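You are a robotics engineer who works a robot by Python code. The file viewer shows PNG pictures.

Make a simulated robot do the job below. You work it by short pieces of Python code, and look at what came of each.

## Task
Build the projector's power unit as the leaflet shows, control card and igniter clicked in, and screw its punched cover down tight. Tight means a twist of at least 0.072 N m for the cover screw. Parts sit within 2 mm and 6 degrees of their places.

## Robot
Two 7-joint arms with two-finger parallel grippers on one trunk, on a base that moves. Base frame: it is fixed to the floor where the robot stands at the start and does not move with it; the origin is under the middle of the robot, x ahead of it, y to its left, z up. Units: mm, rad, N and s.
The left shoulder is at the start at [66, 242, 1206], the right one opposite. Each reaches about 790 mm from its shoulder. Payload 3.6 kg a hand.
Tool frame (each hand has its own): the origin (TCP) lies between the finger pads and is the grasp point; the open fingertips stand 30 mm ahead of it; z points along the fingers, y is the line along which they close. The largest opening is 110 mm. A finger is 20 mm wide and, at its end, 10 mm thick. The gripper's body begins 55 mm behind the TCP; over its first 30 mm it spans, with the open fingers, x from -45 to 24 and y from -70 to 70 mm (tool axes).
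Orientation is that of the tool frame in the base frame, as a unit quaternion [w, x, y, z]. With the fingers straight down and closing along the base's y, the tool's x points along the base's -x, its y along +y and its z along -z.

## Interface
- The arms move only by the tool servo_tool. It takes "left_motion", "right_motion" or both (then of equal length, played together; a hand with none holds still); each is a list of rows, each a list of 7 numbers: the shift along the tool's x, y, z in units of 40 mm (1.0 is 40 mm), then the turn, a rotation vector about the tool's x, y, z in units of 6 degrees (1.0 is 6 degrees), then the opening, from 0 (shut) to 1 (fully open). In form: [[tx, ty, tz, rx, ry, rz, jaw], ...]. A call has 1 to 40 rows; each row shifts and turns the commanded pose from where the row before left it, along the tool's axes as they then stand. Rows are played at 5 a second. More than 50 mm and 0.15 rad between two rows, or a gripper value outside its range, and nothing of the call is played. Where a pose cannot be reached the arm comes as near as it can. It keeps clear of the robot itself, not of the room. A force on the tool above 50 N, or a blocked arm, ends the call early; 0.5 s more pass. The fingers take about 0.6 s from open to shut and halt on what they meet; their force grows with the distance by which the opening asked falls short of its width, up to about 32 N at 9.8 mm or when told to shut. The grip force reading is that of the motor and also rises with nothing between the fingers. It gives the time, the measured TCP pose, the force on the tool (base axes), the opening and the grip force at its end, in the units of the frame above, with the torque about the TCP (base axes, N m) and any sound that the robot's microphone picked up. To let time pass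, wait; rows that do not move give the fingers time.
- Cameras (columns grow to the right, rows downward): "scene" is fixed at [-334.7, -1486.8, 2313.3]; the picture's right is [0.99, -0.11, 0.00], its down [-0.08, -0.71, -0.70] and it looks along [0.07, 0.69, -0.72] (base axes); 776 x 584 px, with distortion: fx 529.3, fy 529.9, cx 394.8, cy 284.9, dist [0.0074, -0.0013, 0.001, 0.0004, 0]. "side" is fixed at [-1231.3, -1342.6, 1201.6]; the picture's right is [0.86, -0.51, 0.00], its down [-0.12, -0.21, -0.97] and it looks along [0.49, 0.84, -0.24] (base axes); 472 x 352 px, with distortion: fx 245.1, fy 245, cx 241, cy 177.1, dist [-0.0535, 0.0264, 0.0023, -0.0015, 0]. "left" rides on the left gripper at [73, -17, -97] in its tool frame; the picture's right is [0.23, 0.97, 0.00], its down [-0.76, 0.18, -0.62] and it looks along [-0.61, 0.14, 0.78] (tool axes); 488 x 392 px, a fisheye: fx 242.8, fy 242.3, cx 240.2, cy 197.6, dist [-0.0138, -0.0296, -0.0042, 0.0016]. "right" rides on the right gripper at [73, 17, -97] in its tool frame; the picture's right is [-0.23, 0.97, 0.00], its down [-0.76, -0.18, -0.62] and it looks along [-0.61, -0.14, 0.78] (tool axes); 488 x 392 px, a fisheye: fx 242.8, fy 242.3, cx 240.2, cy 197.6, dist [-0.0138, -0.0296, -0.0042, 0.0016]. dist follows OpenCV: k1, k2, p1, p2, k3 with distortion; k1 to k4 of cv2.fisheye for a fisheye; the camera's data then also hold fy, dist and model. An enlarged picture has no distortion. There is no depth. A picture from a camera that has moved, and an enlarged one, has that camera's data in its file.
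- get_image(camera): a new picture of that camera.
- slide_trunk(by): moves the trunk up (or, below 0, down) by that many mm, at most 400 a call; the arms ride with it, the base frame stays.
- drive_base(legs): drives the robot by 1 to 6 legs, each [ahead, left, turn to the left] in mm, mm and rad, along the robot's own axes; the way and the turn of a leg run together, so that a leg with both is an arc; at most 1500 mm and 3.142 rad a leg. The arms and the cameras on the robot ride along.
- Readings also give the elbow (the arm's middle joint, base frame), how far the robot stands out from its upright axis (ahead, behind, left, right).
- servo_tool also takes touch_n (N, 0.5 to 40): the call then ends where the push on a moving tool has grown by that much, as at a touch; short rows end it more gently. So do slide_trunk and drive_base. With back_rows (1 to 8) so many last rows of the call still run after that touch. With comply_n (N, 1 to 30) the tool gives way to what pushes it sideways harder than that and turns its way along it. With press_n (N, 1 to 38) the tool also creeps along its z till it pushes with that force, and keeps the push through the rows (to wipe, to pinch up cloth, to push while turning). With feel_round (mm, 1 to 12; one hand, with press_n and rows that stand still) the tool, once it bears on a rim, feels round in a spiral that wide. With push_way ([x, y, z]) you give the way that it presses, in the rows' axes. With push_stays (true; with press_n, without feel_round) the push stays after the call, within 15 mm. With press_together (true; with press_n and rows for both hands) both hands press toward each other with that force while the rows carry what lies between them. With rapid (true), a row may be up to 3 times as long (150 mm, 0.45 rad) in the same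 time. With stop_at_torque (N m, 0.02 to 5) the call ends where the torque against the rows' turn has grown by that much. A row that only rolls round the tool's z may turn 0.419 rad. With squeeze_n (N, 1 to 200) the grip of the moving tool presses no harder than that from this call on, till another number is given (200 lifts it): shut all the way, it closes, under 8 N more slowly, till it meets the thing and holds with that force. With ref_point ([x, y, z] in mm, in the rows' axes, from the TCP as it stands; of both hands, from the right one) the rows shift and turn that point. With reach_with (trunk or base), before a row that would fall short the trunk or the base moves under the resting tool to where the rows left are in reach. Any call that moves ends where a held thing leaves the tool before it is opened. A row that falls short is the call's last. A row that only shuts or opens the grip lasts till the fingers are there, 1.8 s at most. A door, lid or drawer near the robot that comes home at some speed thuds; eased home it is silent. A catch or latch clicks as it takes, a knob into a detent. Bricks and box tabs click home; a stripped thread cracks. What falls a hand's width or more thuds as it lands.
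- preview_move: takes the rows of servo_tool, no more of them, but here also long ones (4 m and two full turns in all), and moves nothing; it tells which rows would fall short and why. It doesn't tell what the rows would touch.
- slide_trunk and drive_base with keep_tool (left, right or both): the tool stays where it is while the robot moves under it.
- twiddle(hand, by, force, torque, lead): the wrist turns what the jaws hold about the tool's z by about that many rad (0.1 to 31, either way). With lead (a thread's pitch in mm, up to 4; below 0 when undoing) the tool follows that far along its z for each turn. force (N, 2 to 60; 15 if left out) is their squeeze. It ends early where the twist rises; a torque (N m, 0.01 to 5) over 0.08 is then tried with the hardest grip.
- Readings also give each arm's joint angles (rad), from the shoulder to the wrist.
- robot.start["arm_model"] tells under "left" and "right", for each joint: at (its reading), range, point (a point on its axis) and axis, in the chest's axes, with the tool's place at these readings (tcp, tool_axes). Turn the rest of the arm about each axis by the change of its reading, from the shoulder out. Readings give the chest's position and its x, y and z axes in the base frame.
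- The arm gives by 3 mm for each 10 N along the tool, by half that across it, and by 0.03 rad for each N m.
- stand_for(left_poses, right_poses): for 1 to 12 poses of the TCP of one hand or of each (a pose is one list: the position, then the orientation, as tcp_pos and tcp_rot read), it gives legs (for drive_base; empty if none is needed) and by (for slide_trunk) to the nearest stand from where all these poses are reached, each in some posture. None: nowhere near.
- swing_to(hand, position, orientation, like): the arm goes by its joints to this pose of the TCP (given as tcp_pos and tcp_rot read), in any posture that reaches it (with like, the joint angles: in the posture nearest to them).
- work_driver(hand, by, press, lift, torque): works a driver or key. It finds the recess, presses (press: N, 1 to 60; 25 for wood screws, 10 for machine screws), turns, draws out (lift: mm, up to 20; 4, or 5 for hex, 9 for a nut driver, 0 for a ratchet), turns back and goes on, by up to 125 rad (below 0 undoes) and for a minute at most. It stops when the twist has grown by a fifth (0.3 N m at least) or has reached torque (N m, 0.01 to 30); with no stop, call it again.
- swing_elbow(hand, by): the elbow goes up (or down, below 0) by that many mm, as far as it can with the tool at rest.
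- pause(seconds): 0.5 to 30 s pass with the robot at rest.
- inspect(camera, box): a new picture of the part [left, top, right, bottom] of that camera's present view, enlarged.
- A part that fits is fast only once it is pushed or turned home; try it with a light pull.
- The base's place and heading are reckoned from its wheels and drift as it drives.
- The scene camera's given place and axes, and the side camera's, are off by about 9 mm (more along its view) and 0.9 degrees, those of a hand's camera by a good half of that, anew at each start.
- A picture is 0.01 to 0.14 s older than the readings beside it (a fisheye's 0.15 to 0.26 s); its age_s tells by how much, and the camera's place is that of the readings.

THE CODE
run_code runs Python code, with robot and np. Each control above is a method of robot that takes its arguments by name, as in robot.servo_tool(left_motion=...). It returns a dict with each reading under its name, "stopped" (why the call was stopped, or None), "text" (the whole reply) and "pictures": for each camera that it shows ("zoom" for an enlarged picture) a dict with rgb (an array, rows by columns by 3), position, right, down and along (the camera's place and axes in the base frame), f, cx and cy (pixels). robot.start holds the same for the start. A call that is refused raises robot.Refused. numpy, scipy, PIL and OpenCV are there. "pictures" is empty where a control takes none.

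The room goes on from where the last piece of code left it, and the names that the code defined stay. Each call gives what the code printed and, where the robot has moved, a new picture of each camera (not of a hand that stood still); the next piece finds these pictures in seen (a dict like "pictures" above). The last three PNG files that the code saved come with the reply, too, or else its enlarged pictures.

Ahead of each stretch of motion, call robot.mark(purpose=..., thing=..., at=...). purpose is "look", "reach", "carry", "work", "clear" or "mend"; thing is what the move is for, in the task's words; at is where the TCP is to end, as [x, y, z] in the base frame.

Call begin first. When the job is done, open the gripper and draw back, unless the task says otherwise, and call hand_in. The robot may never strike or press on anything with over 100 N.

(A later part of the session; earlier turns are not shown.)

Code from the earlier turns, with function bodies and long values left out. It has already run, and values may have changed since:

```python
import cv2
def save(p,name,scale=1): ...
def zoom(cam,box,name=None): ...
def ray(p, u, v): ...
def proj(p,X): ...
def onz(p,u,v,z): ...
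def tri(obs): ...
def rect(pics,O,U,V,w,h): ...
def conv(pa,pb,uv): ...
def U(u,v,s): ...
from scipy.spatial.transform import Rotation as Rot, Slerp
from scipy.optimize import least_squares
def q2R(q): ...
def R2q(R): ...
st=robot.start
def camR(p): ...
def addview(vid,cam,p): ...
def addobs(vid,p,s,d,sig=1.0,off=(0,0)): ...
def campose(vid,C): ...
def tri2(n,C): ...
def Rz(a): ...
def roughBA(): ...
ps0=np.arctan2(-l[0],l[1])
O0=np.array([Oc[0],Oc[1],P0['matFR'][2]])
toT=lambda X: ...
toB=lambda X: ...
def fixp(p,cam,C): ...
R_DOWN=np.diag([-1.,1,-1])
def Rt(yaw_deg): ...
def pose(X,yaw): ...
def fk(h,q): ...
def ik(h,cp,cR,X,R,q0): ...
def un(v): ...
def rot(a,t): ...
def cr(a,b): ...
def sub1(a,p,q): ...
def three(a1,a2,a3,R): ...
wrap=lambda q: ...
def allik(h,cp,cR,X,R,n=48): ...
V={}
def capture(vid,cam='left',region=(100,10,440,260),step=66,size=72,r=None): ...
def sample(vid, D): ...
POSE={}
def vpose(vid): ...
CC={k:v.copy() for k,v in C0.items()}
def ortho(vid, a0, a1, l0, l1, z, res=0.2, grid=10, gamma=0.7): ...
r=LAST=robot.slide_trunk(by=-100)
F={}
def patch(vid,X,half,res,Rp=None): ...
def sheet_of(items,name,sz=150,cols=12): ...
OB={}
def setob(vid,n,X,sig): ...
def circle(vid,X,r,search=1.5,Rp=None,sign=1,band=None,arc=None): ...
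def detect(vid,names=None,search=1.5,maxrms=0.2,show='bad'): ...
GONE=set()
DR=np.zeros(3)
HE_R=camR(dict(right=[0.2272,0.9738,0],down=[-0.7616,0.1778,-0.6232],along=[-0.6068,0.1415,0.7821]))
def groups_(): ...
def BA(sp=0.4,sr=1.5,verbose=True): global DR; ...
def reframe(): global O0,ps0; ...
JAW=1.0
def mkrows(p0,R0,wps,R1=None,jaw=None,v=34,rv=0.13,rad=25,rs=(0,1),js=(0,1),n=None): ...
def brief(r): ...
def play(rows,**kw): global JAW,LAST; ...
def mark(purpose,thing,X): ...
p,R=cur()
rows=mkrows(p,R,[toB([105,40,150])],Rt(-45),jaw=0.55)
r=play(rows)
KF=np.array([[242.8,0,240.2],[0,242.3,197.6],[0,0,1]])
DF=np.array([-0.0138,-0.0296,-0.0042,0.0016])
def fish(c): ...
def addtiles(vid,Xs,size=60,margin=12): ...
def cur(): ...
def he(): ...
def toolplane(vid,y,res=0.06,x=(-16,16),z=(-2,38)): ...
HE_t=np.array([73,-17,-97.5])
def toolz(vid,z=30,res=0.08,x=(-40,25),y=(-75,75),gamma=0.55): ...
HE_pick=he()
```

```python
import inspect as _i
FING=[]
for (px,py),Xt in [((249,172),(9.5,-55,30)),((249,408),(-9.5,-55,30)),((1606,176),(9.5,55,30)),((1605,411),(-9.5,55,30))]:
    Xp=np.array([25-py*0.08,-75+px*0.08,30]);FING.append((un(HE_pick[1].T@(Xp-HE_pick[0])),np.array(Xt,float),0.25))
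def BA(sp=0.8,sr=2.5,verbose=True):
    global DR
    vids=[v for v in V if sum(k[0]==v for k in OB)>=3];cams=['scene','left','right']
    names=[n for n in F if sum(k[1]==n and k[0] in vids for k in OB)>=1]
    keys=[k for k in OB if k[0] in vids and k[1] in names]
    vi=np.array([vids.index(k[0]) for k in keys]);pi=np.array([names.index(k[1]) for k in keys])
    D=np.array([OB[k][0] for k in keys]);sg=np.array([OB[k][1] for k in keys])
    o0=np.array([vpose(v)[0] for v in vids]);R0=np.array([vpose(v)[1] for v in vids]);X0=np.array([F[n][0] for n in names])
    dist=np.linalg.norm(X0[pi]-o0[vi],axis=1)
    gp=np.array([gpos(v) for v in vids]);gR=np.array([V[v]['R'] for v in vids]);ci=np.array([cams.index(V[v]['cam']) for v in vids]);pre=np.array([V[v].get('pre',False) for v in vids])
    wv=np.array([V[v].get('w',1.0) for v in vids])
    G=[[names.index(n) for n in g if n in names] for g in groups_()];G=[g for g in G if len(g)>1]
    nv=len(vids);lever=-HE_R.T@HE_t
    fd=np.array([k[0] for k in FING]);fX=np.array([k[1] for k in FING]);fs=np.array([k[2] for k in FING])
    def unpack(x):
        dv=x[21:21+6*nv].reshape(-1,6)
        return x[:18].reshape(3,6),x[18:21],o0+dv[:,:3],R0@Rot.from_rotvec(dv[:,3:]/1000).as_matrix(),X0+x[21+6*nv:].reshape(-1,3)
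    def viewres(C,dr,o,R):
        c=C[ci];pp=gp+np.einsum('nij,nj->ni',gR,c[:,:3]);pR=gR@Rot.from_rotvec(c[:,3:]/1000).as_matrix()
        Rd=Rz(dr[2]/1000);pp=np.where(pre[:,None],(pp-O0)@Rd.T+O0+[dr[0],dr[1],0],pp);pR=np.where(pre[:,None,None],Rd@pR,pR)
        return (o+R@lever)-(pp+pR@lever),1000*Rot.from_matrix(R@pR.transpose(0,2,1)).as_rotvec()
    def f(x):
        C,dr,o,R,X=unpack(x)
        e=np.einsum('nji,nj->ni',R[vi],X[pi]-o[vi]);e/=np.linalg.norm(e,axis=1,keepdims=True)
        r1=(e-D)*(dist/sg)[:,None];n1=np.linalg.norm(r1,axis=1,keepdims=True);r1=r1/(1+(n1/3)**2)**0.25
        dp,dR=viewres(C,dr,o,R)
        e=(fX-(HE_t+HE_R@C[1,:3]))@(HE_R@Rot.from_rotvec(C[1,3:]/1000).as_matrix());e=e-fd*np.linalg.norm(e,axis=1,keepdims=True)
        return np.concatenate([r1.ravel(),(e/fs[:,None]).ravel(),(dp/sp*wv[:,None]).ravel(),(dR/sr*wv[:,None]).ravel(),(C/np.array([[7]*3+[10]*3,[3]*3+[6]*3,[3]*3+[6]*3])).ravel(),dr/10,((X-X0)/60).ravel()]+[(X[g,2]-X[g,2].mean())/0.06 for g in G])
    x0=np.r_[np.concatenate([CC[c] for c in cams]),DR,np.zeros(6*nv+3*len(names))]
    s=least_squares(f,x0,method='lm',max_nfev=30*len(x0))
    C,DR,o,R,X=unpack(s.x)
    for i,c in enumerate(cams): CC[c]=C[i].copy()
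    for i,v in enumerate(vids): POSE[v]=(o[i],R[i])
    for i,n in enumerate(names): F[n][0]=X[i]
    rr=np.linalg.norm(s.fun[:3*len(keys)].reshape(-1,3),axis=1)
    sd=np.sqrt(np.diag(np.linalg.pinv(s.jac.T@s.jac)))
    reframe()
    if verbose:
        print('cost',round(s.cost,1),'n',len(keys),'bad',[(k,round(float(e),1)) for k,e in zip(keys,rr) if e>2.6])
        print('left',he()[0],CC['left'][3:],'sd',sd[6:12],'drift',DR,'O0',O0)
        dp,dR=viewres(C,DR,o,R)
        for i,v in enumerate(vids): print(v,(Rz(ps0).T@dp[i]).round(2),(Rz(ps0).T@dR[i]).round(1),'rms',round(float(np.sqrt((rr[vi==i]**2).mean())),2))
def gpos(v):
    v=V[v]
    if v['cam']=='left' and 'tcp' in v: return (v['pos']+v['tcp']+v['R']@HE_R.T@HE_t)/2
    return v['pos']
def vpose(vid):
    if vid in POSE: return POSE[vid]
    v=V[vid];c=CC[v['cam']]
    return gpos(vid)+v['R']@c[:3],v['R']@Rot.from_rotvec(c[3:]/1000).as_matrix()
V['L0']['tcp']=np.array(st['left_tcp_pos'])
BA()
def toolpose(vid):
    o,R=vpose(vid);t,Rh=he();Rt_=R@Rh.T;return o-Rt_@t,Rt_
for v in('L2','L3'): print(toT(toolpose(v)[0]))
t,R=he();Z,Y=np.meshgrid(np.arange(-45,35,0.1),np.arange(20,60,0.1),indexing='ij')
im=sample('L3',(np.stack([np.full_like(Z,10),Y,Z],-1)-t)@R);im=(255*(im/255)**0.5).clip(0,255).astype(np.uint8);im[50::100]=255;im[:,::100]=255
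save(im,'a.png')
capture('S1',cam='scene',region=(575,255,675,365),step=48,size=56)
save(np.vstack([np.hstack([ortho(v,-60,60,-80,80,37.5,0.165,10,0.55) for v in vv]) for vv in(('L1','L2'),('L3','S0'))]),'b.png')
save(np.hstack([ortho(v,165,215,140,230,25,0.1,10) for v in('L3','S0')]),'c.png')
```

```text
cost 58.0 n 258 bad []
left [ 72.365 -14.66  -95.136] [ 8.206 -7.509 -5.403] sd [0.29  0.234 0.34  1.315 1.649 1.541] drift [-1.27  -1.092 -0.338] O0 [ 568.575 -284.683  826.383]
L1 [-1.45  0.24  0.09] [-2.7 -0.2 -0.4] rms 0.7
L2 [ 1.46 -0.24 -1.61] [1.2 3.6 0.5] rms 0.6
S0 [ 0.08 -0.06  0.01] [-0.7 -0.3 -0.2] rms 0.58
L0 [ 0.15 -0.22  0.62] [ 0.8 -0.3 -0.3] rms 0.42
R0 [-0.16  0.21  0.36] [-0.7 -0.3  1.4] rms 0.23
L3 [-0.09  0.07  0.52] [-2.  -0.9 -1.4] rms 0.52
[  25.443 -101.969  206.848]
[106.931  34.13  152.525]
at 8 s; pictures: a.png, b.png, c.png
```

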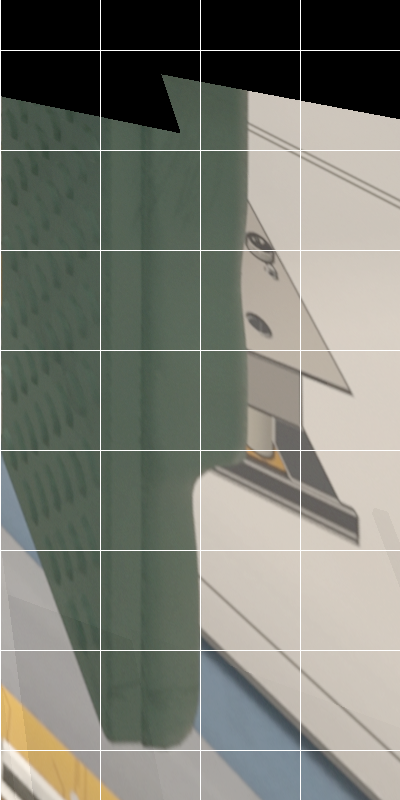

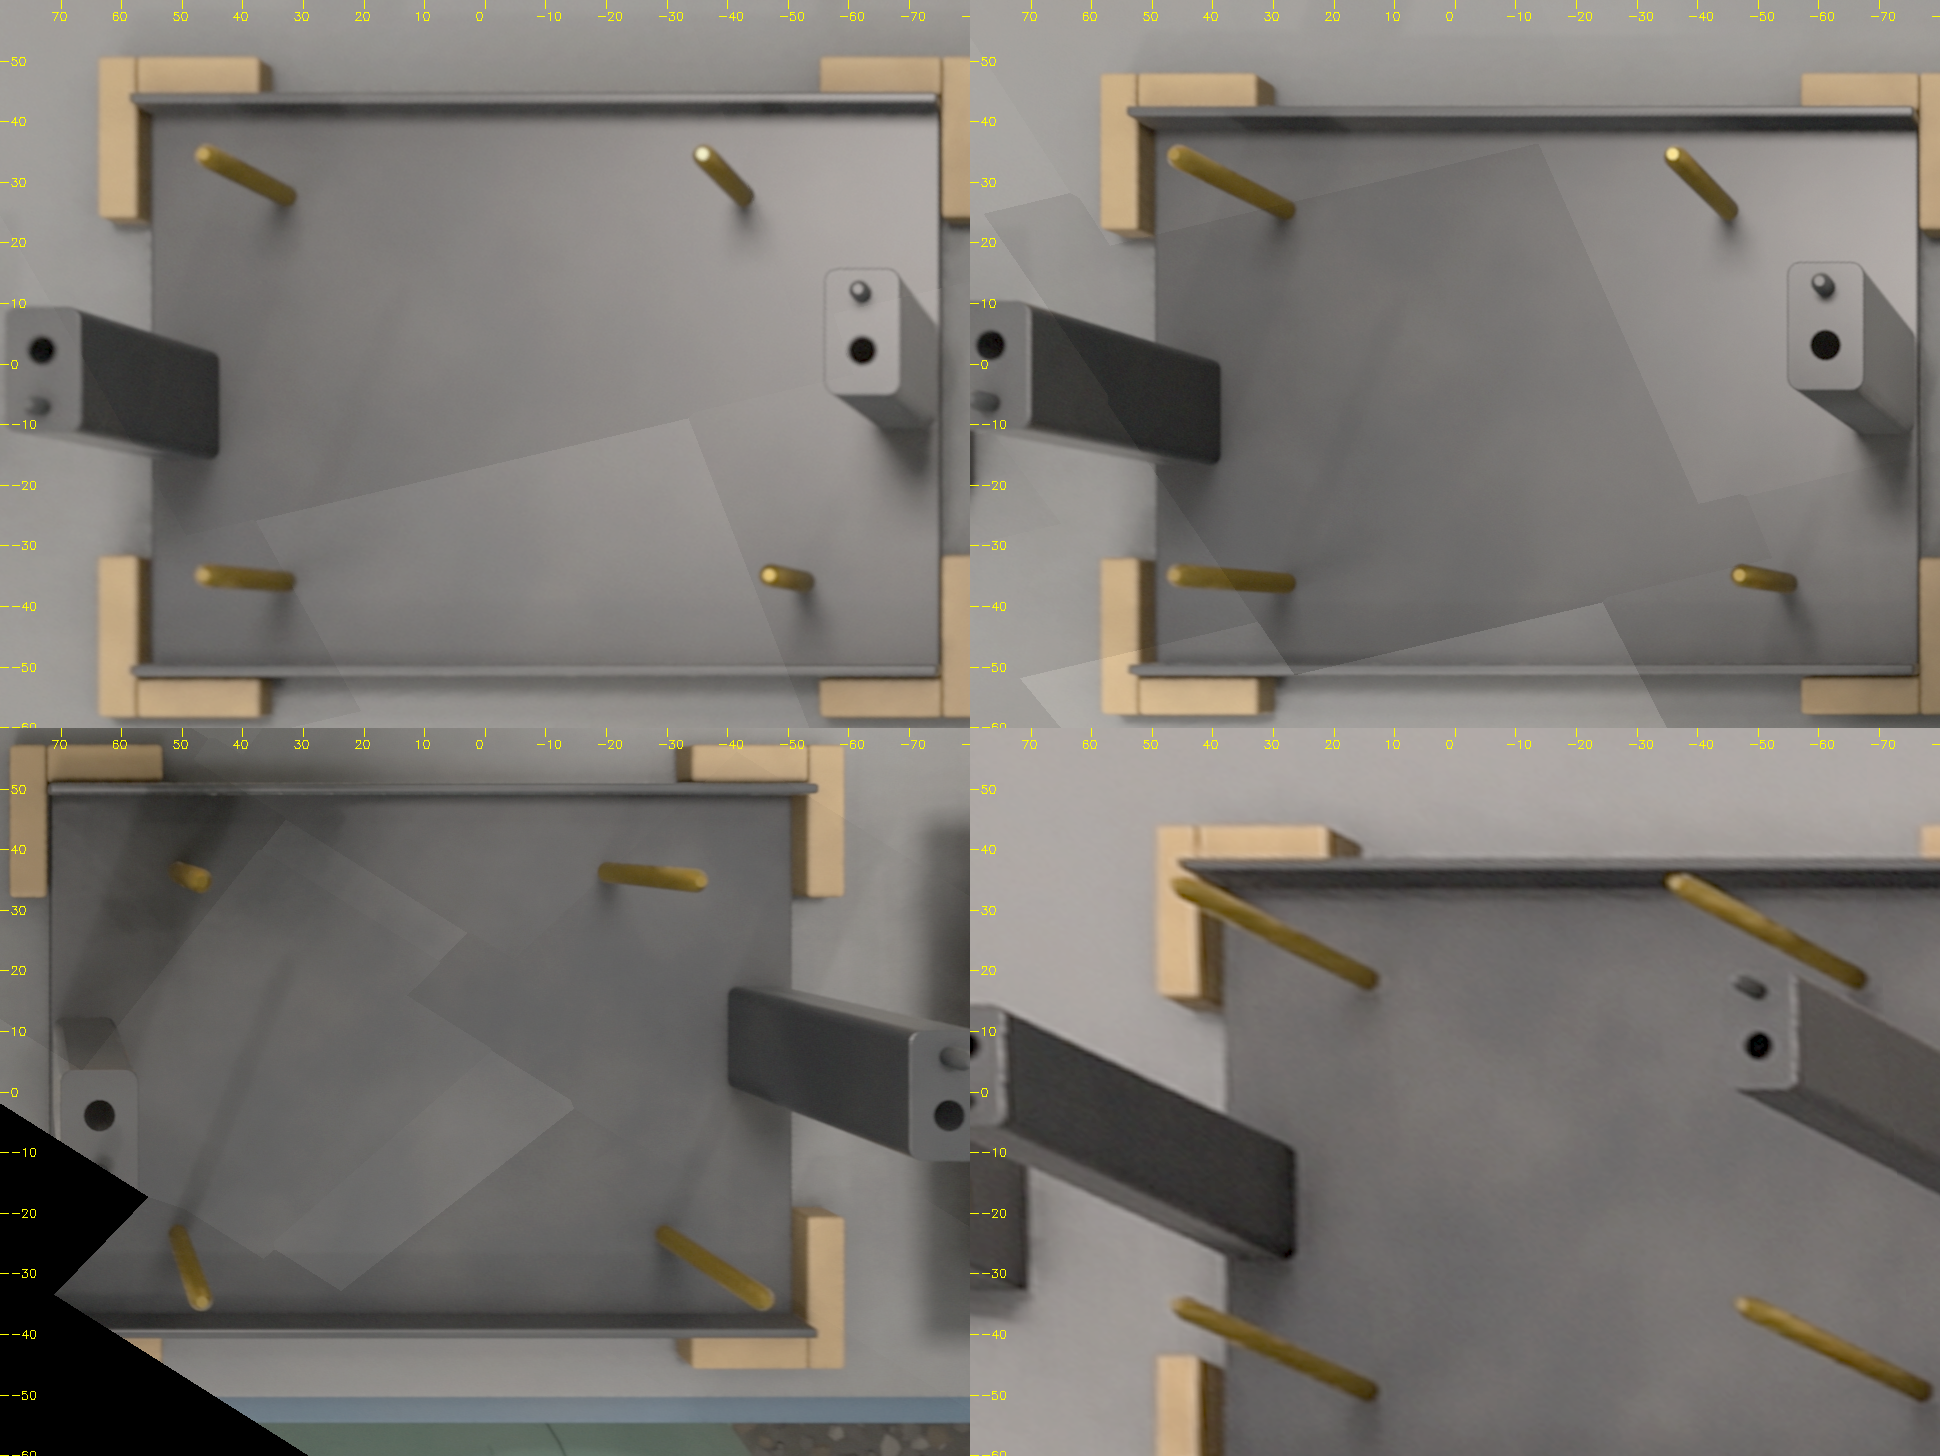

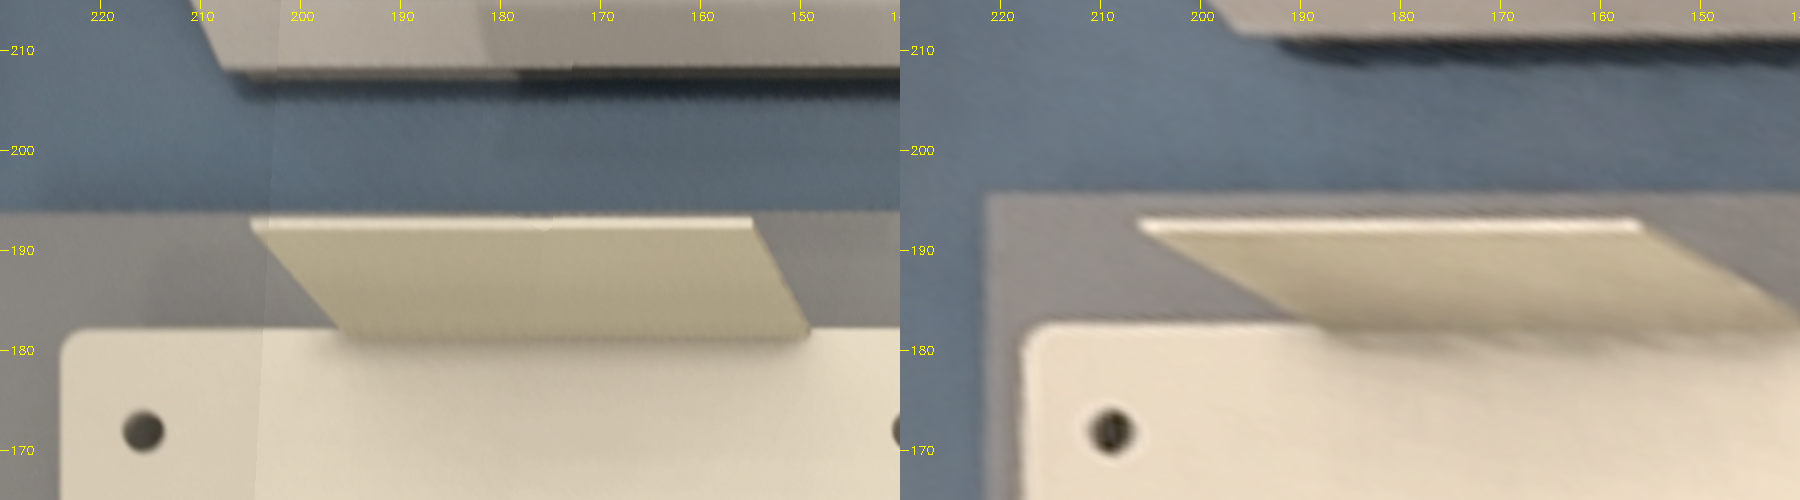

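```python
def triT(lst):
    A=np.zeros((3,3));b=np.zeros(3);Rr=[]
    for vid,X in lst:
        o=toT(vpose(vid)[0]);d=un(np.array(X,float)-o);M=np.eye(3)-np.outer(d,d);A+=M;b+=M@o;Rr.append((o,M))
    X=np.linalg.solve(A,b);return X.round(2),round(float(max(np.linalg.norm(M@(X-o)) for o,M in Rr)),2)
def pk(px,py,ox=0,oy=0,a1=60,l1=80,res=0.165,z=37.5): return [a1-(py-oy)*res,l1-(px-ox)*res,z]
offs={'L1':(0,0),'L2':(970,0),'L3':(0,728),'S0':(970,728)}
def T4(**k): return triT([(v,pk(*p,*offs[v])) for v,p in k.items()])
print('BL',T4(L1=(203.5,153.5),L2=(1174,153.5),L3=(203,881),S0=(1176,882)))
print('BR',T4(L1=(702.5,154),L2=(1672.5,154),L3=(701.5,881),S0=(1673,882)))
print('FL',T4(L1=(202.5,575),L2=(1173.5,575),L3=(202.5,1303),S0=(1177,1303)))
print('FR',T4(L1=(768.5,575),L2=(1738.5,575),L3=(767.5,1302),S0=(1741,1303)))
print('rim BL',T4(L1=(130,97),L2=(1127,110),L3=(48,789),S0=(1177,862)))
print('rim BR',T4(L1=(935,97),L2=(1912,110),L3=(817,788)))
print('rim FR',T4(L1=(935,671),L2=(1912,670),L3=(817,1334)))
print('stud foot BR',T4(L1=(743,197),L2=(1728,211),L3=(608,873),S0=(1856,979)))
print('jig BR',T4(L1=(99,58),L2=(1101,74),L3=(10,745),S0=(1157,827)))
kw=dict(a1=215,l1=230,res=0.1,z=25)
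print('flapL',triT([('L3',pk(250,223,**kw)),('S0',pk(1138,225,900,**kw))]),'flapR',triT([('L3',pk(752,223,**kw)),('S0',pk(1640,226,900,**kw))]))
for n in F:
    if not n[1].isdigit(): print(n,toT(F[n][0]).round(2),end='; ')
print(toT(LAST['left_tcp_pos']))
```

```text
BL (array([34.76, 46.49, 37.15]), 0.11)
BR (array([ 34.68, -35.85,  37.3 ]), 0.07)
FL (array([-34.84,  46.53,  37.19]), 0.33)
FR (array([-34.82, -46.79,  37.18]), 0.14)
rim BL (array([50.7 , 71.45, 10.78]), 0.3)
rim BR (array([ 50.68, -71.27,  10.99]), 0.05)
rim FR (array([-50.89, -71.28,  10.91]), 0.06)
stud foot BR (array([ 34.55, -35.85,   3.37]), 0.17)
jig BR (array([58.77, 78.79,  6.71]), 0.1)
flapL (array([191.04, 203.54,  27.5 ]), 0.01) flapR (array([191.38, 154.11,  26.88]), 0.07)
chL [   0.   -102.38   23.15]; chR [   0.07 -231.59   23.14]; cpL [  -8.95 -102.4    23.17]; cpR [   9.01 -231.58   23.15]; gFL [111.31 -32.81   9.86]; gFR [ 111.35 -126.19    9.86]; gBR [ 180.96 -115.22    9.86]; oBL [101.28  16.72   9.85]; oBR [114.33  98.17   9.85]; twL [-0.   64.59 53.99]; twR [ -0.   -64.59  54.01]; tor [ 140.16 -115.25   20.28]; spFL [-32.86 213.61  24.19]; spFR [-32.86 165.9   24.18]; spBL [ 21.76 213.64  24.19]; spBR [ 21.81 165.93  24.2 ]; shFL [111.29 225.65   9.12]; shFR [111.33 132.21   9.12]; shBL [180.89 225.68   9.11]; shBR [180.98 143.18   9.13]; gBL [180.91 -32.79   9.86]; oFL [170.02   5.74   9.86]; oFR [184.82  97.96   9.84]; [107.518  34.756 151.317]
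at 8 s; pictures: none, as the robot has not moved
```

```python
for n,X in dict(tBL=[34.76,46.55,37.2],tBR=[34.7,-35.85,37.2],tFL=[-34.82,46.55,37.2],tFR=[-34.82,-46.78,37.2]).items(): F[n]=[toB(X),None]
p,R=toolpose('L3')
rows=mkrows(p,R,[toB([189,174,100]),toB([191.2,178.9,68])],Rt(-90),jaw=16/110,rs=(0,0.9))
print(len(rows),robot.preview_move(left_motion=rows)['text'])
mark('reach','insulating sheet',toB([191.2,178.9,47.2]))
r=play(rows)
def snap(vid,extra=(),names=None,size=60):
    p=robot.get_image(camera='left')['pictures']['left']
    V[vid]=dict(cam='left',tiles=[],pos=np.array(p['position'],float),R=camR(p),tcp=np.array(LAST['left_tcp_pos']),gap=LAST['left_finger_gap'],raw=p)
    POSE.pop(vid,None)
    addtiles(vid,list(extra)+[F[n][0] for n in (names or F) if n not in GONE],size)
def showpose(vid):
    p,R=toolpose(vid);print(vid,'tool',toT(p).round(2),'yaw,tilt l,tilt a',Rot.from_matrix(Rz(ps0).T@R@R_DOWN).as_euler('zyx',degrees=True).round(2));return p,R
snap('L4',[toB([191,179,30]),toB([191,200,25]),toB([191,155,25]),toB([142,58,30]),toB([172,55,18])])
it=detect('L4',search=3.5);BA(verbose=False);it=detect('L4');BA();showpose('L4')
save(ortho('L4',85,215,0,240,27.1,0.15,10),'a.png')
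```

```text
9 every row is in reach
t 10.4 T [190.6 179.   67. ] yaw,tilt [-89.82   0.03   0.42] F [ 0.9 -0.6 -0.2] M [0.0, 0.0, 0.02] gap 17.4 0.0 q [1.751, 0.901, -1.562, 1.494, 2.133, -1.871, -0.377] chest 1108.4 stopped None ["left joints allow a turn about the tool's z of: [2.793, -3.665]"]
L4 detected 8
L4 detected 9
cost 63.4 n 267 bad []
left [ 72.316 -14.619 -95.076] [ 8.216 -7.687 -5.17 ] sd [0.272 0.217 0.336 1.17  1.492 1.408] drift [-1.668  0.287 -0.361] O0 [ 568.98  -284.296  825.263]
L1 [-1.36  0.27  0.22] [-2.7 -0.2 -0.4] rms 0.71
L2 [ 1.53 -0.21 -1.82] [1.3 3.5 0.5] rms 0.64
S0 [ 0.05 -0.11  0.06] [-0.7 -0.3 -0.2] rms 0.58
L0 [ 0.17 -0.09  0.72] [ 0.7 -0.3 -0.3] rms 0.43
R0 [-0.18  0.09  0.36] [-0.6 -0.3  1.4] rms 0.22
L3 [0.36 0.77 0.11] [-2.  -0.8 -1.4] rms 0.54
L4 [-0.58 -0.71  0.35] [-0.2 -0.4 -0.4] rms 0.58
L4 tool [190.13 177.63  68.27] yaw,tilt l,tilt a [-89.83   0.01   0.41]
at 10 s; pictures: scene, left, side, a.png
```

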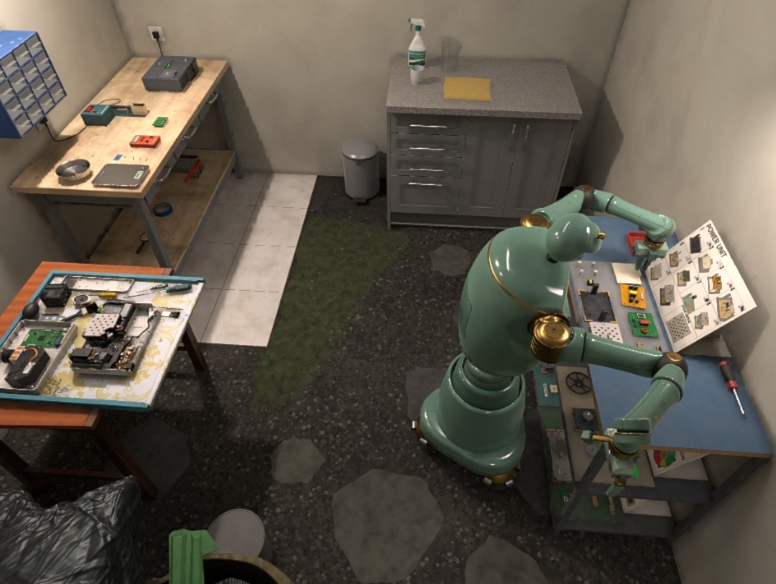

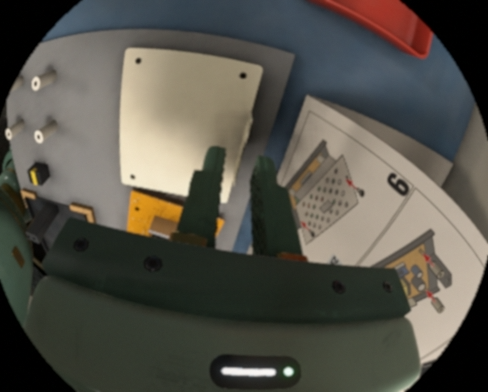

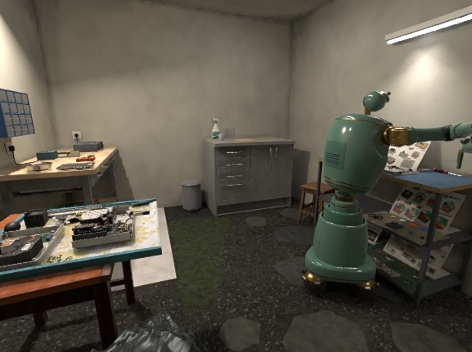

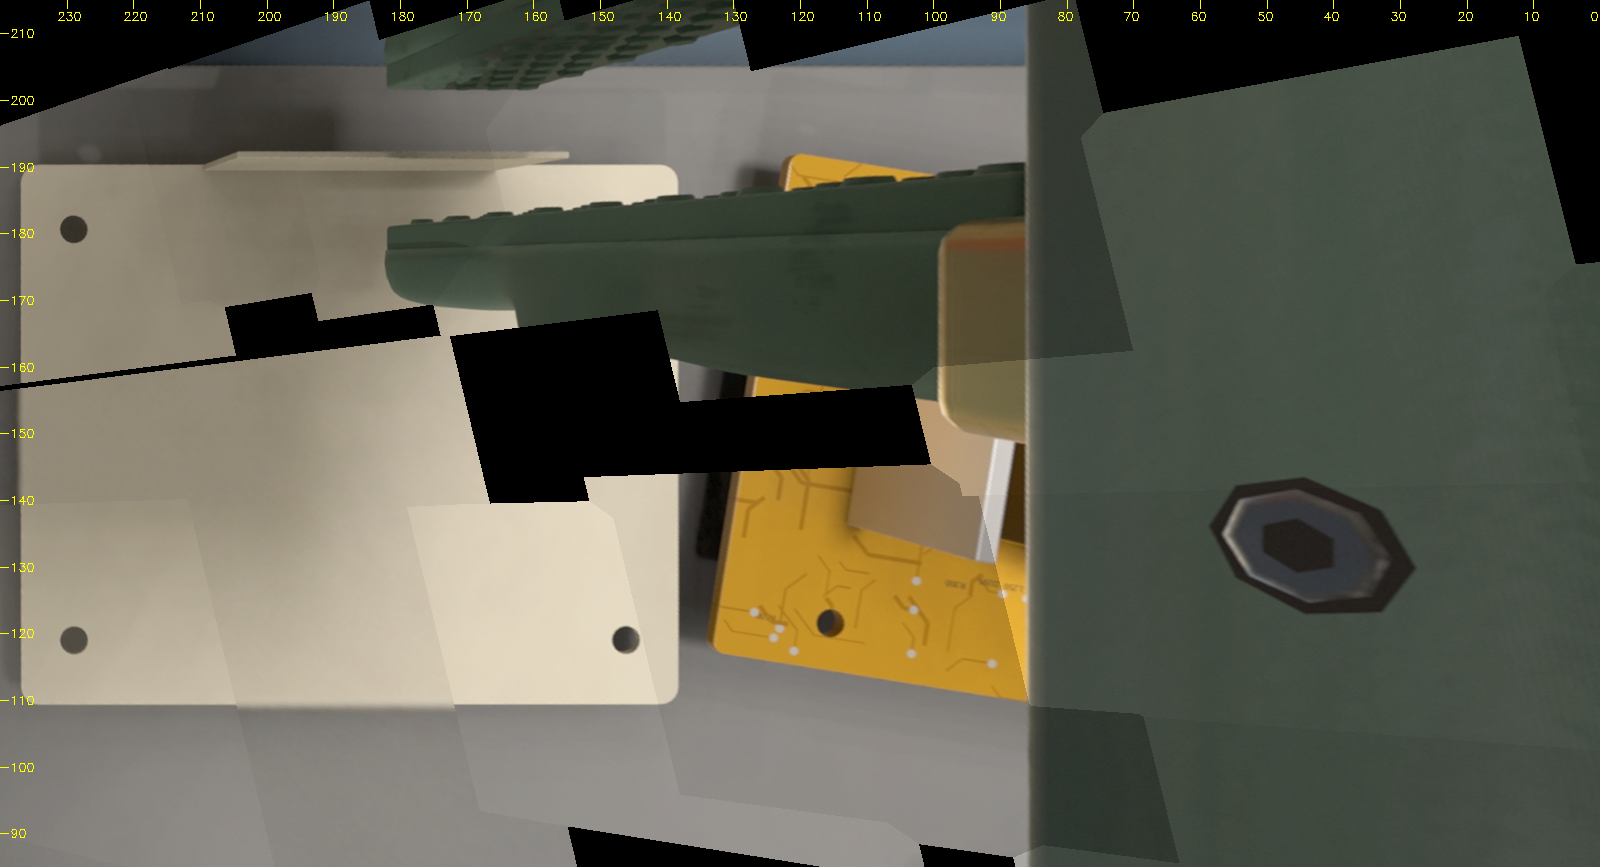

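```python
p,R=toolpose('L4')
rows=mkrows(p,R,[toB([191.7,179.3,47.2])],Rt(-90),v=10)
rows+=[[0,0,0,0,0,0,0.0]]
r=play(rows,squeeze_n=22)
snap('L5',[toB([191,179,22]),toB([191,200,25])])
it=detect('L5',search=3.5,show='all');sheet_of(it,'b.png',150,10)
def pnp(vid,names=None,prior=True):
    ks=[k for k in OB if k[0]==vid and (names is None or k[1] in names)]
    X=np.array([F[k[1]][0] for k in ks]);D=np.array([OB[k][0] for k in ks]);sg=np.array([OB[k][1] for k in ks])+0.03
    POSE.pop(vid,None);o0,R0=vpose(vid);lever=-HE_R.T@HE_t
    def g(x): return o0+x[:3],R0@Rot.from_rotvec(x[3:]/1000).as_matrix()
    def f(x):
        o,R=g(x);e=(X-o)@R;e=e-D*np.linalg.norm(e,axis=1,keepdims=True)
        return np.r_[(e/sg[:,None]).ravel(),(o+R@lever-o0-R0@lever)/1.2,x[3:]/3]
    s=least_squares(f,np.zeros(6));s=least_squares(f,s.x,loss='soft_l1',f_scale=2);POSE[vid]=g(s.x)
    print(vid,'pnp',{k[1]:round(float(e*q),2) for k,e,q in zip(ks,np.linalg.norm(s.fun[:-6].reshape(-1,3),axis=1),sg)},'dev',s.fun[-6:].round(1))
pnp('L5',[n for n in F if not n.startswith('sh')]);showpose('L5')
SH=['shFL','shFR','shBL','shBR']
def onplane(vid,n,z):
    o,R=vpose(vid);d=R@OB[(vid,n)][0];return toT(o+d*(z+O0[2]-o[2])/d[2])
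for n in SH:
    if ('L5',n) in OB: print(n,onplane('L5',n,toT(F[n][0])[2])-toT(F[n][0]))
save(toolz('L5',x=(-15,40),y=(-25,25),res=0.06),'a.png')
```

```text
t 12.3 T [192.3 179.8  46.4] yaw,tilt [-90.34   0.19  -0.16] F [-0.8  0.6  1.1] M [0.01, 0.01, -0.03] gap 0.1 19.5 q [1.702, 0.892, -1.552, 1.468, 2.093, -1.826, -0.428] chest 1108.5 stopped None ["left joints allow a turn about the tool's z of: [2.793, -3.665]"]
L5 detected 7
L5 pnp {'oBR': 0.02, 'twL': 0.02, 'spBL': 0.02, 'spBR': 0.01} dev [-0.5 -0.7  1.2  0.3  0.5  0. ]
L5 tool [191.63 179.46  48.85] yaw,tilt l,tilt a [-90.3    0.14  -0.09]
shFL [-0.612  0.012  0.   ]
shFR [-0.696 -0.591  0.   ]
shBL [-0.248  0.128  0.   ]
at 12 s; pictures: scene, left, side, b.png, a.png
```

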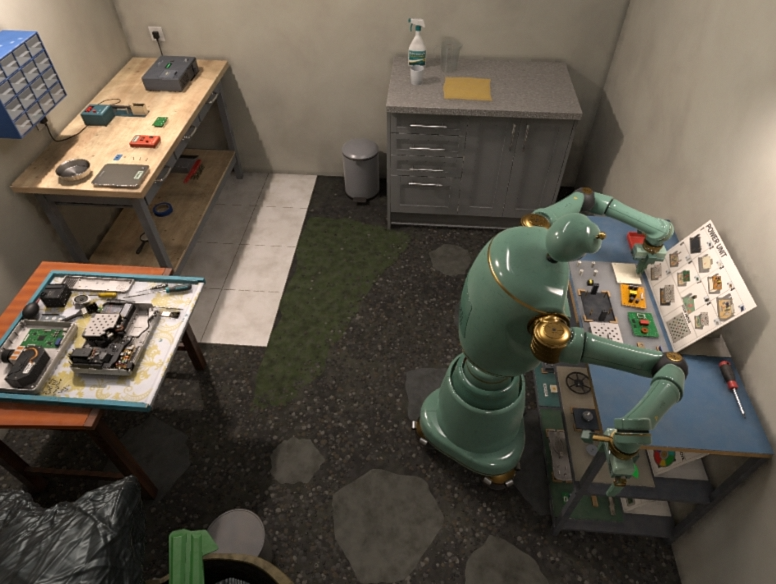

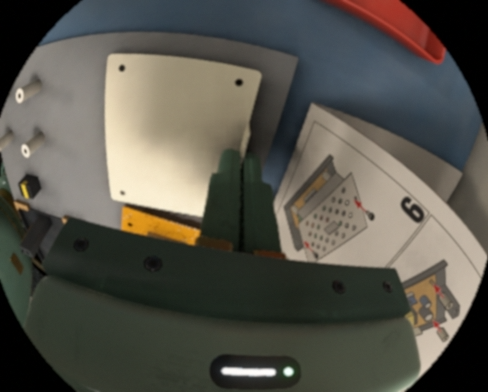

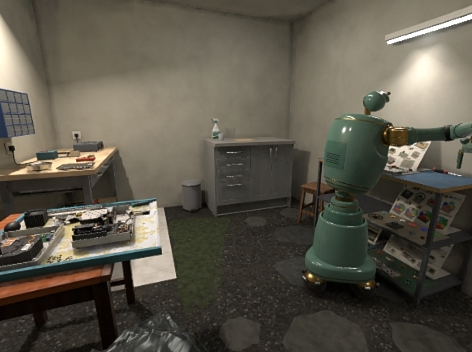

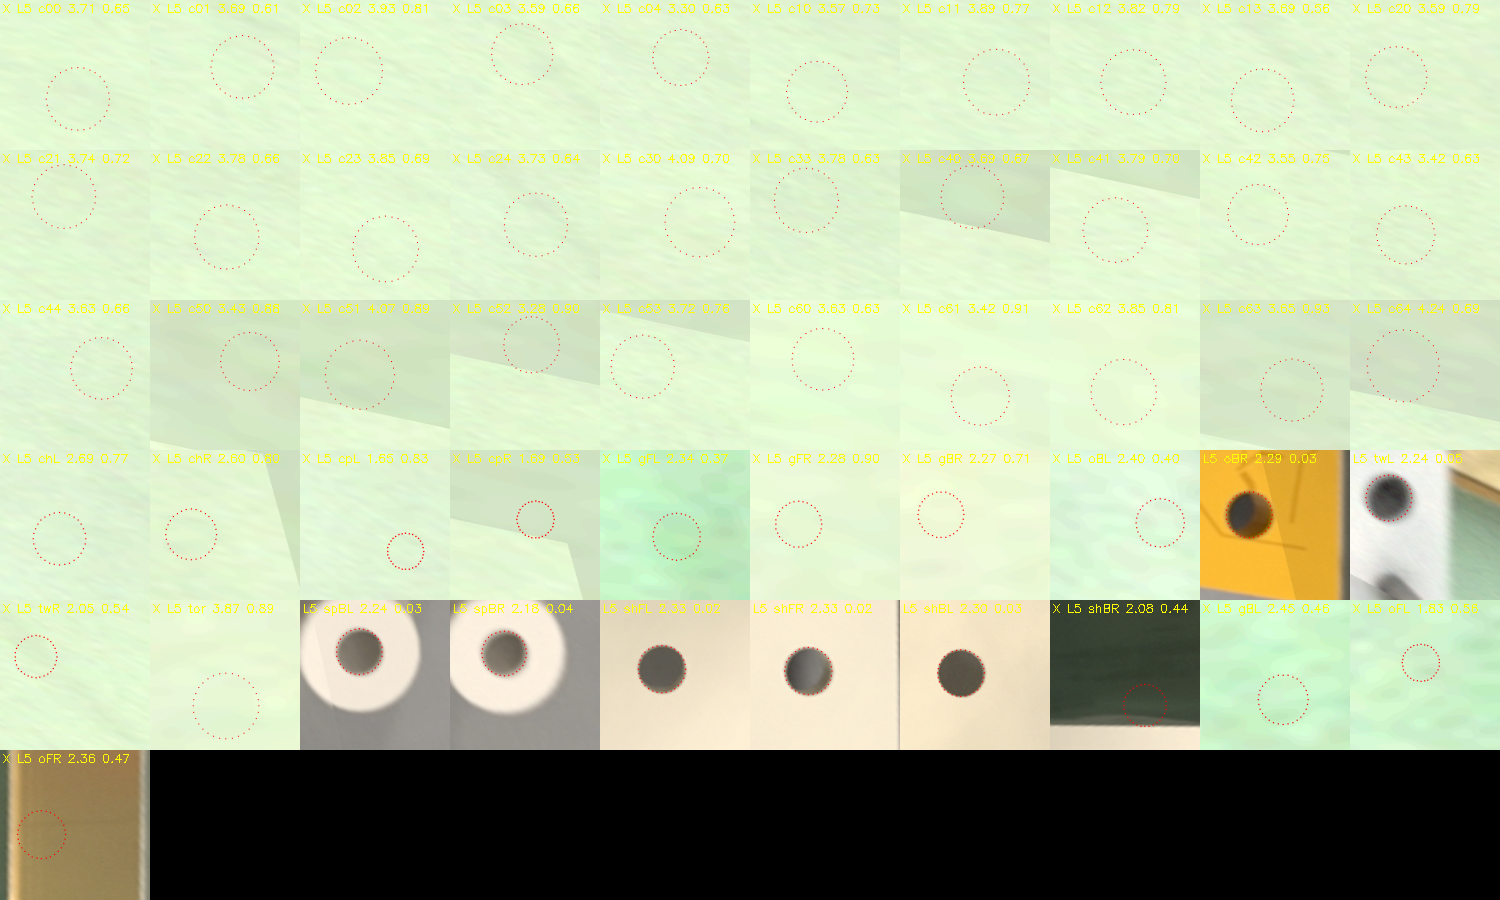

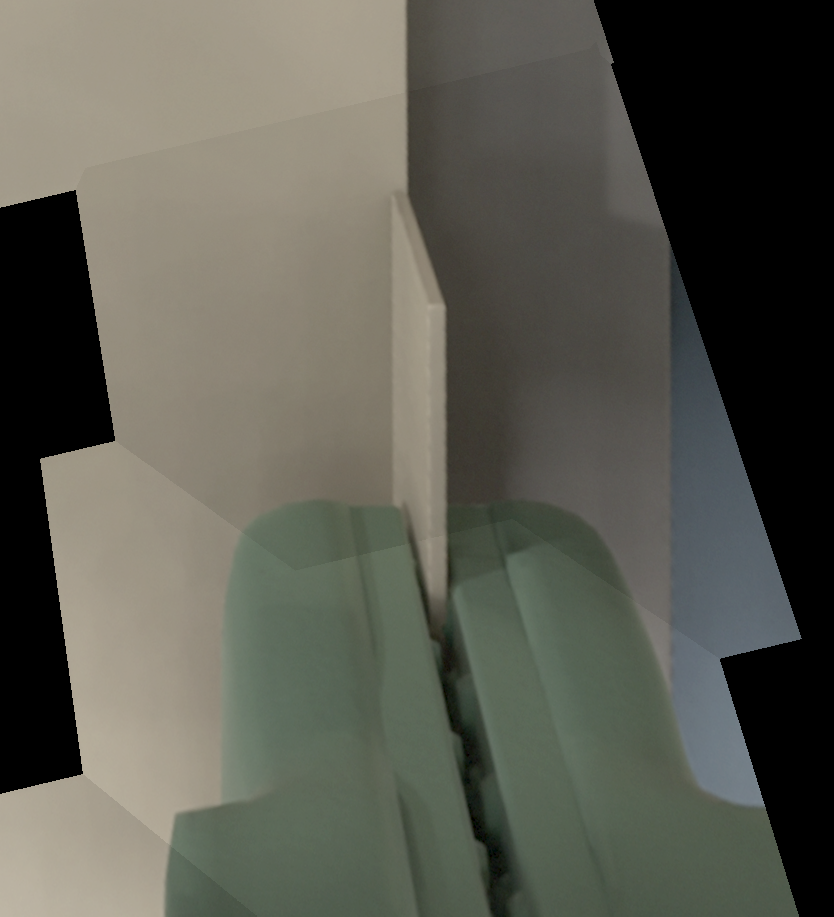

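```python
def partframe(names):
    FL,FR,BL,BR=[F[n][0] for n in names]
    c=(FR+BL)/2;y=un(FL-FR);x=un(BL-FL);ang=(np.arctan2(x[1],x[0])+np.arctan2(x[1],x[0])+wrap(np.arctan2(-y[0],y[1])-np.arctan2(x[1],x[0])))/2
    R=Rz(ang);return c,R,{n:R.T@(F[n][0]-c) for n in names}
OR=['oFL','oFR','oBL','oBR'];GR=['gFL','gFR','gBL','gBR']
for g in(SH,OR,GR):
    c,R,m=partframe(g);print(toT(c),np.degrees(Rot.from_matrix(Rz(ps0).T@R).as_rotvec()[2]),[v.round(2) for v in m.values()])
PAT=np.mean([list(partframe(g)[2].values()) for g in(SH,OR,GR)],0);PAT[:,2]=0;print(PAT)
def held(vid,model,rad,guess,search=2.5,sig_t=(1.5,1.5,1.5),sig_r=(15,15,15),img='b.png'):
    # guess: (t,R) of part in tool frame
    pt,Rt_=toolpose(vid);o,Rc=vpose(vid);t0,R0=guess;ob=[];items=[]
    Xs=[pt+Rt_@(t0+R0@m) for m in model];addtiles(vid,Xs)
    for i,(m,X) in enumerate(zip(model,Xs)):
        rr=rad[i] if np.ndim(rad) else rad
        c=circle(vid,X,rr,search,Rt_@R0)
        if c is None: continue
        ok=c['rms']<0.12 and abs(c['r']-rr)<0.3 and c['con']>3
        items.append(('%s%d %.2f %.2f'%('' if ok else 'X ',i,c['r'],c['rms']),c['vis']))
        if ok: ob.append((m,un(Rt_.T@(c['X']-o)),0.03+0.5*c['rms']))
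    oc=Rt_.T@(o-pt)
    def g(x): return t0+x[:3],Rot.from_rotvec(x[3:]/1000).as_matrix()@R0
    def f(x):
        t,R=g(x);r=[]
        for m,d,s in ob: e=t+R@m-oc;r+=list((e-d*np.linalg.norm(e))/s)
        return np.r_[r,x[:3]/sig_t,x[3:]/sig_r]
    s=least_squares(f,np.zeros(6));print('held n',len(ob),'change',s.x.round(2),'sd',np.sqrt(np.diag(np.linalg.inv(s.jac.T@s.jac))).round(2),'cost',round(s.cost,2))
    if img and items: sheet_of(items,img,200,8)
    return g(s.x)
def intool(vid,c,R):
    p,Rt_=toolpose(vid);return Rt_.T@(c-p),Rt_.T@R
def partpose(vid,H,model=None):
    p,Rt_=toolpose(vid);c=p+Rt_@H[0];R=Rt_@H[1]
    print('part',toT(c).round(2),'yaw,tilt l,tilt a',Rot.from_matrix(Rz(ps0).T@R).as_euler('zyx',degrees=True).round(2))
    if model is not None: print('  offs',[(toT(c+R@m)-m).round(2) for m in model])
    return c,R
def toolfor(H,X,yaw=0):
    R=Rz(ps0+np.radians(yaw))@H[1].T;return toB(X)-R@H[0],R
c,R,m=partframe(SH)
H=held('L5',PAT,2.3,intool('L5',c,R),img=None);print(H)
for n in SH: OB.pop(('L5',n),None)
GONE|=set(SH)
p,R=toolpose('L5');pe,Re=toolfor(H,[0,0,63])
rows=mkrows(p,R,[p+[0,0,72],pe+[0,0,18],pe],Re,rad=(30,18),v=30)
print(len(rows),robot.preview_move(left_motion=rows)['text'])
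mark('carry','insulating sheet',toolfor(H,[0,0,4.2])[0])
r=play(rows)
def visible(vid):
    p,R=toolpose(vid);t,_=he();out=[]
    for n in F:
        if n in GONE or F[n][1] is None: continue
        d=R.T@(F[n][0]-p)-t
        if -d[0]/d[2]<1.22: out.append(n)
    return out
def locate(vid,extra=(),search=3.5,img=None):
    snap(vid,extra,names=['twL']);ns=visible(vid);addtiles(vid,[F[n][0] for n in ns])
    detect(vid,ns,search=search);pnp(vid);it=detect(vid,ns,search=1.2,show='all');pnp(vid)
    if img: sheet_of(it,img,150,10)
    return showpose(vid)
locate('L6',img='a.png')
H=held('L6',PAT,2.3,H);partpose('L6',H,PAT)
```

```text
[146.529 179.476   9.095] 0.033724043264500105 [array([-34.89,  46.84,   0.01]), array([-34.89, -46.85,  -0.  ]), array([34.89, 46.85,  0.  ]), array([ 34.97, -35.87,   0.  ])]
[143.517  57.54    9.714] 170.9076520336922 [array([-34.91,  46.84,   0.02]), array([-34.94, -46.87,  -0.  ]), array([34.94, 46.87,  0.  ]), array([ 34.91, -35.9 ,  -0.01])]
[146.616 -79.75    9.725] 0.023213386806300192 [array([-34.92,  46.85,   0.  ]), array([-34.91, -46.85,   0.  ]), array([34.91, 46.85, -0.  ]), array([ 34.94, -35.86,   0.  ])]
[[-34.905  46.845   0.   ]
 [-34.915 -46.853   0.   ]
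 [ 34.915  46.853   0.   ]
 [ 34.94  -35.879   0.   ]]
held n 3 change [ 0.14 -0.27 -0.48  7.2  -1.62 -0.07] sd [0.05 0.04 0.23 6.42 1.41 0.72] cost 0.21
(array([ -0.016, -45.28 ,  39.374]), array([[ 0.006,  1.   , -0.   ],
       [ 1.   , -0.006,  0.005],
       [ 0.005, -0.   , -1.   ]]))
13 every row is in reach
t 15.2 T [ 47.5   0.8 101.9] yaw,tilt [-90.15  -0.34  -0.18] F [-0.5 -0.2  0.2] M [-0.02, -0.01, 0.0] gap 0.1 19.3 q [1.936, 0.747, -1.676, 2.145, 2.211, -1.817, 0.386] chest 1108.6 stopped None ["left joints allow a turn about the tool's z of: [4.014, -3.142]"]
L6 detected 7
L6 pnp {'cpL': 0.01, 'gFL': 0.02, 'oBL': 0.06, 'oBR': 0.05, 'twL': 0.02, 'gBL': 0.02, 'oFL': 0.04} dev [-0.1  0.2  4.3  0.9  0.3  0.2]
L6 detected 15
L6 pnp {'c04': 0.03, 'c13': 0.01, 'c24': 0.01, 'c33': 0.01, 'c44': 0.01, 'c53': 0.02, 'cpL': 0.01, 'gFL': 0.03, 'oBL': 0.08, 'oBR': 0.02, 'twL': 0.03, 'tor': 0.06, 'gBL': 0.05, 'oFL': 0.02, 'oFR': 0.09} dev [-0.1  0.2  4.4  1.   0.3  0.2]
L6 tool [ 46.92   1.18 107.23] yaw,tilt l,tilt a [-90.14  -0.37  -0.01]
held n 3 change [ 0.28  0.06  0.26 -7.41  1.22  7.06] sd [0.05 0.03 0.23 6.24 1.41 0.73] cost 0.29
part [ 1.95  1.55 67.31] yaw,tilt l,tilt a [-0.21 -0.51  0.07]
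  offs [array([ 2.13,  1.68, 67.05]), array([ 1.78,  1.68, 66.94]), array([ 2.12,  1.42, 67.67]), array([ 1.82,  1.42, 67.58])]
at 15 s; pictures: scene, left, side, a.png, b.png
```

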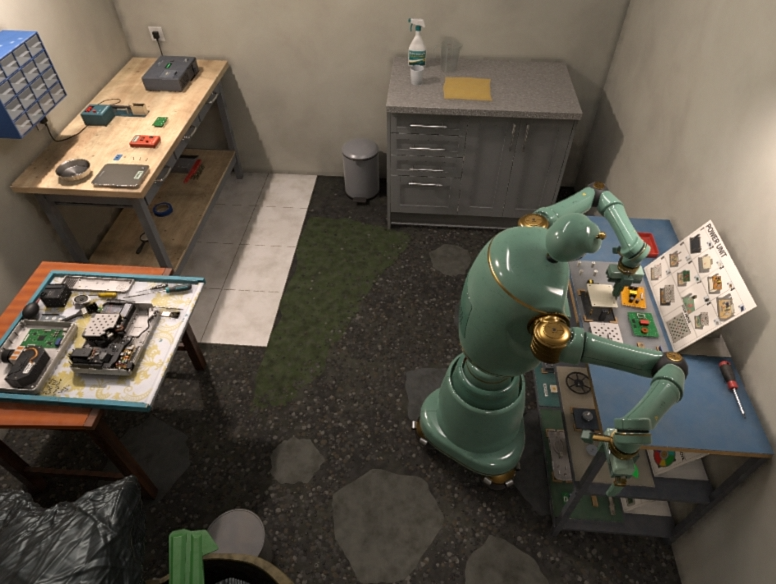

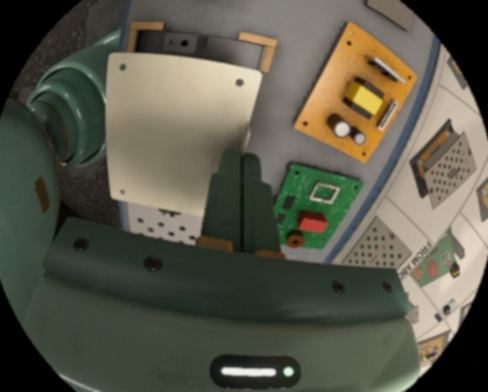

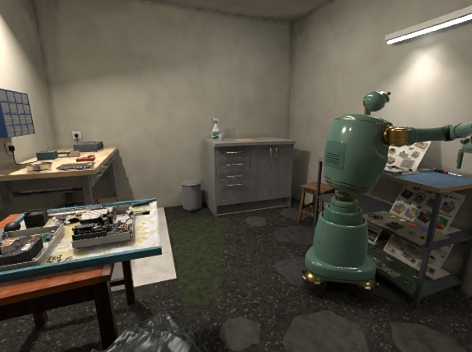

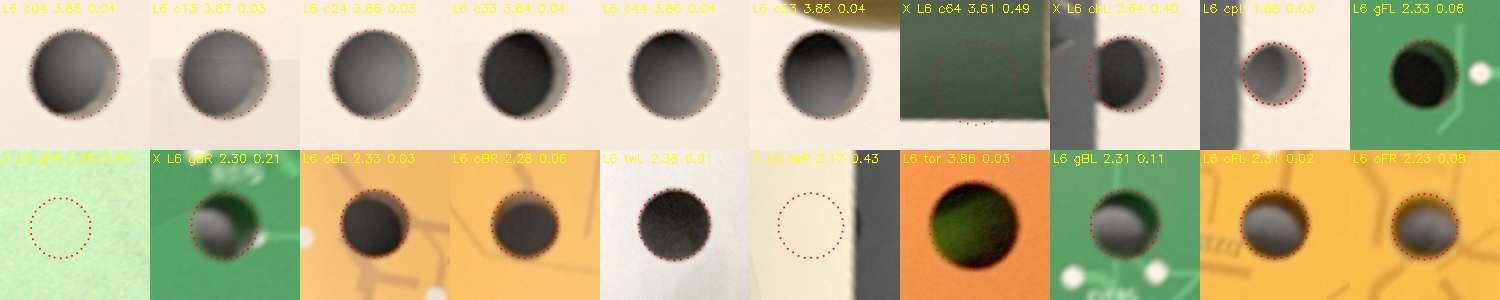

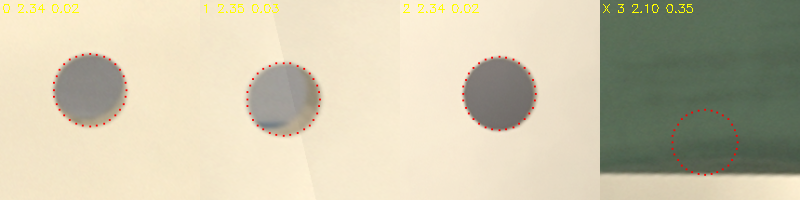

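```python
for n,m in zip(['tFL','tFR','tBL','tBR'],PAT): F[n][0]=toB(m+[0,0,37.2])
p,R=toolpose('L6');pe,Re=toolfor(H,[0,-0.05,42.5])
r=play(mkrows(p,R,[np.r_[pe[:2],pe[2]+12],pe],Re,v=9,rad=8))
locate('L7',search=5)
H=held('L7',PAT,2.3,H,sig_t=(.5,.5,.5),sig_r=(4,4,4));partpose('L7',H,PAT)
z=zoom('scene',[575,270,635,330],'a.png')
```

```text
t 16.4 T [45.  -0.3 76. ] yaw,tilt [-90.14   0.24  -0.18] F [ 0.8  0.2 -0.3] M [-0.01, -0.01, 0.01] gap 0.1 19.1 q [1.869, 0.74, -1.691, 2.143, 2.133, -1.784, 0.377] chest 1108.6 stopped None ["left joints allow a turn about the tool's z of: [4.014, -3.142]"]
L7 detected 6
L7 pnp {'gFL': 0.03, 'oBL': 0.04, 'oBR': 0.01, 'twL': 0.0, 'oFL': 0.05, 'oFR': 0.05} dev [-0.7 -0.7  1.8  0.2  0.1  0.9]
L7 detected 7
L7 pnp {'gFL': 0.05, 'oBL': 0.09, 'oBR': 0.03, 'twL': 0.02, 'twR': 0.04, 'oFL': 0.05, 'oFR': 0.12} dev [-0.6 -0.7  2.   0.3 -0.5  0.3]
L7 tool [44.21 -1.34 78.93] yaw,tilt l,tilt a [-90.24   0.29  -0.13]
held n 3 change [-0.01  0.02  0.02 -0.   -0.44 -0.2 ] sd [0.04 0.03 0.14 3.38 1.24 0.52] cost 0.01
part [-1.19 -0.99 39.5 ] yaw,tilt l,tilt a [-0.3   0.14 -0.09]
  offs [array([-0.95, -0.81, 39.51]), array([-1.44, -0.8 , 39.65]), array([-0.95, -1.17, 39.34]), array([-1.38, -1.17, 39.47])]
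at 16 s; pictures: scene, left, side, b.png, a.png
```

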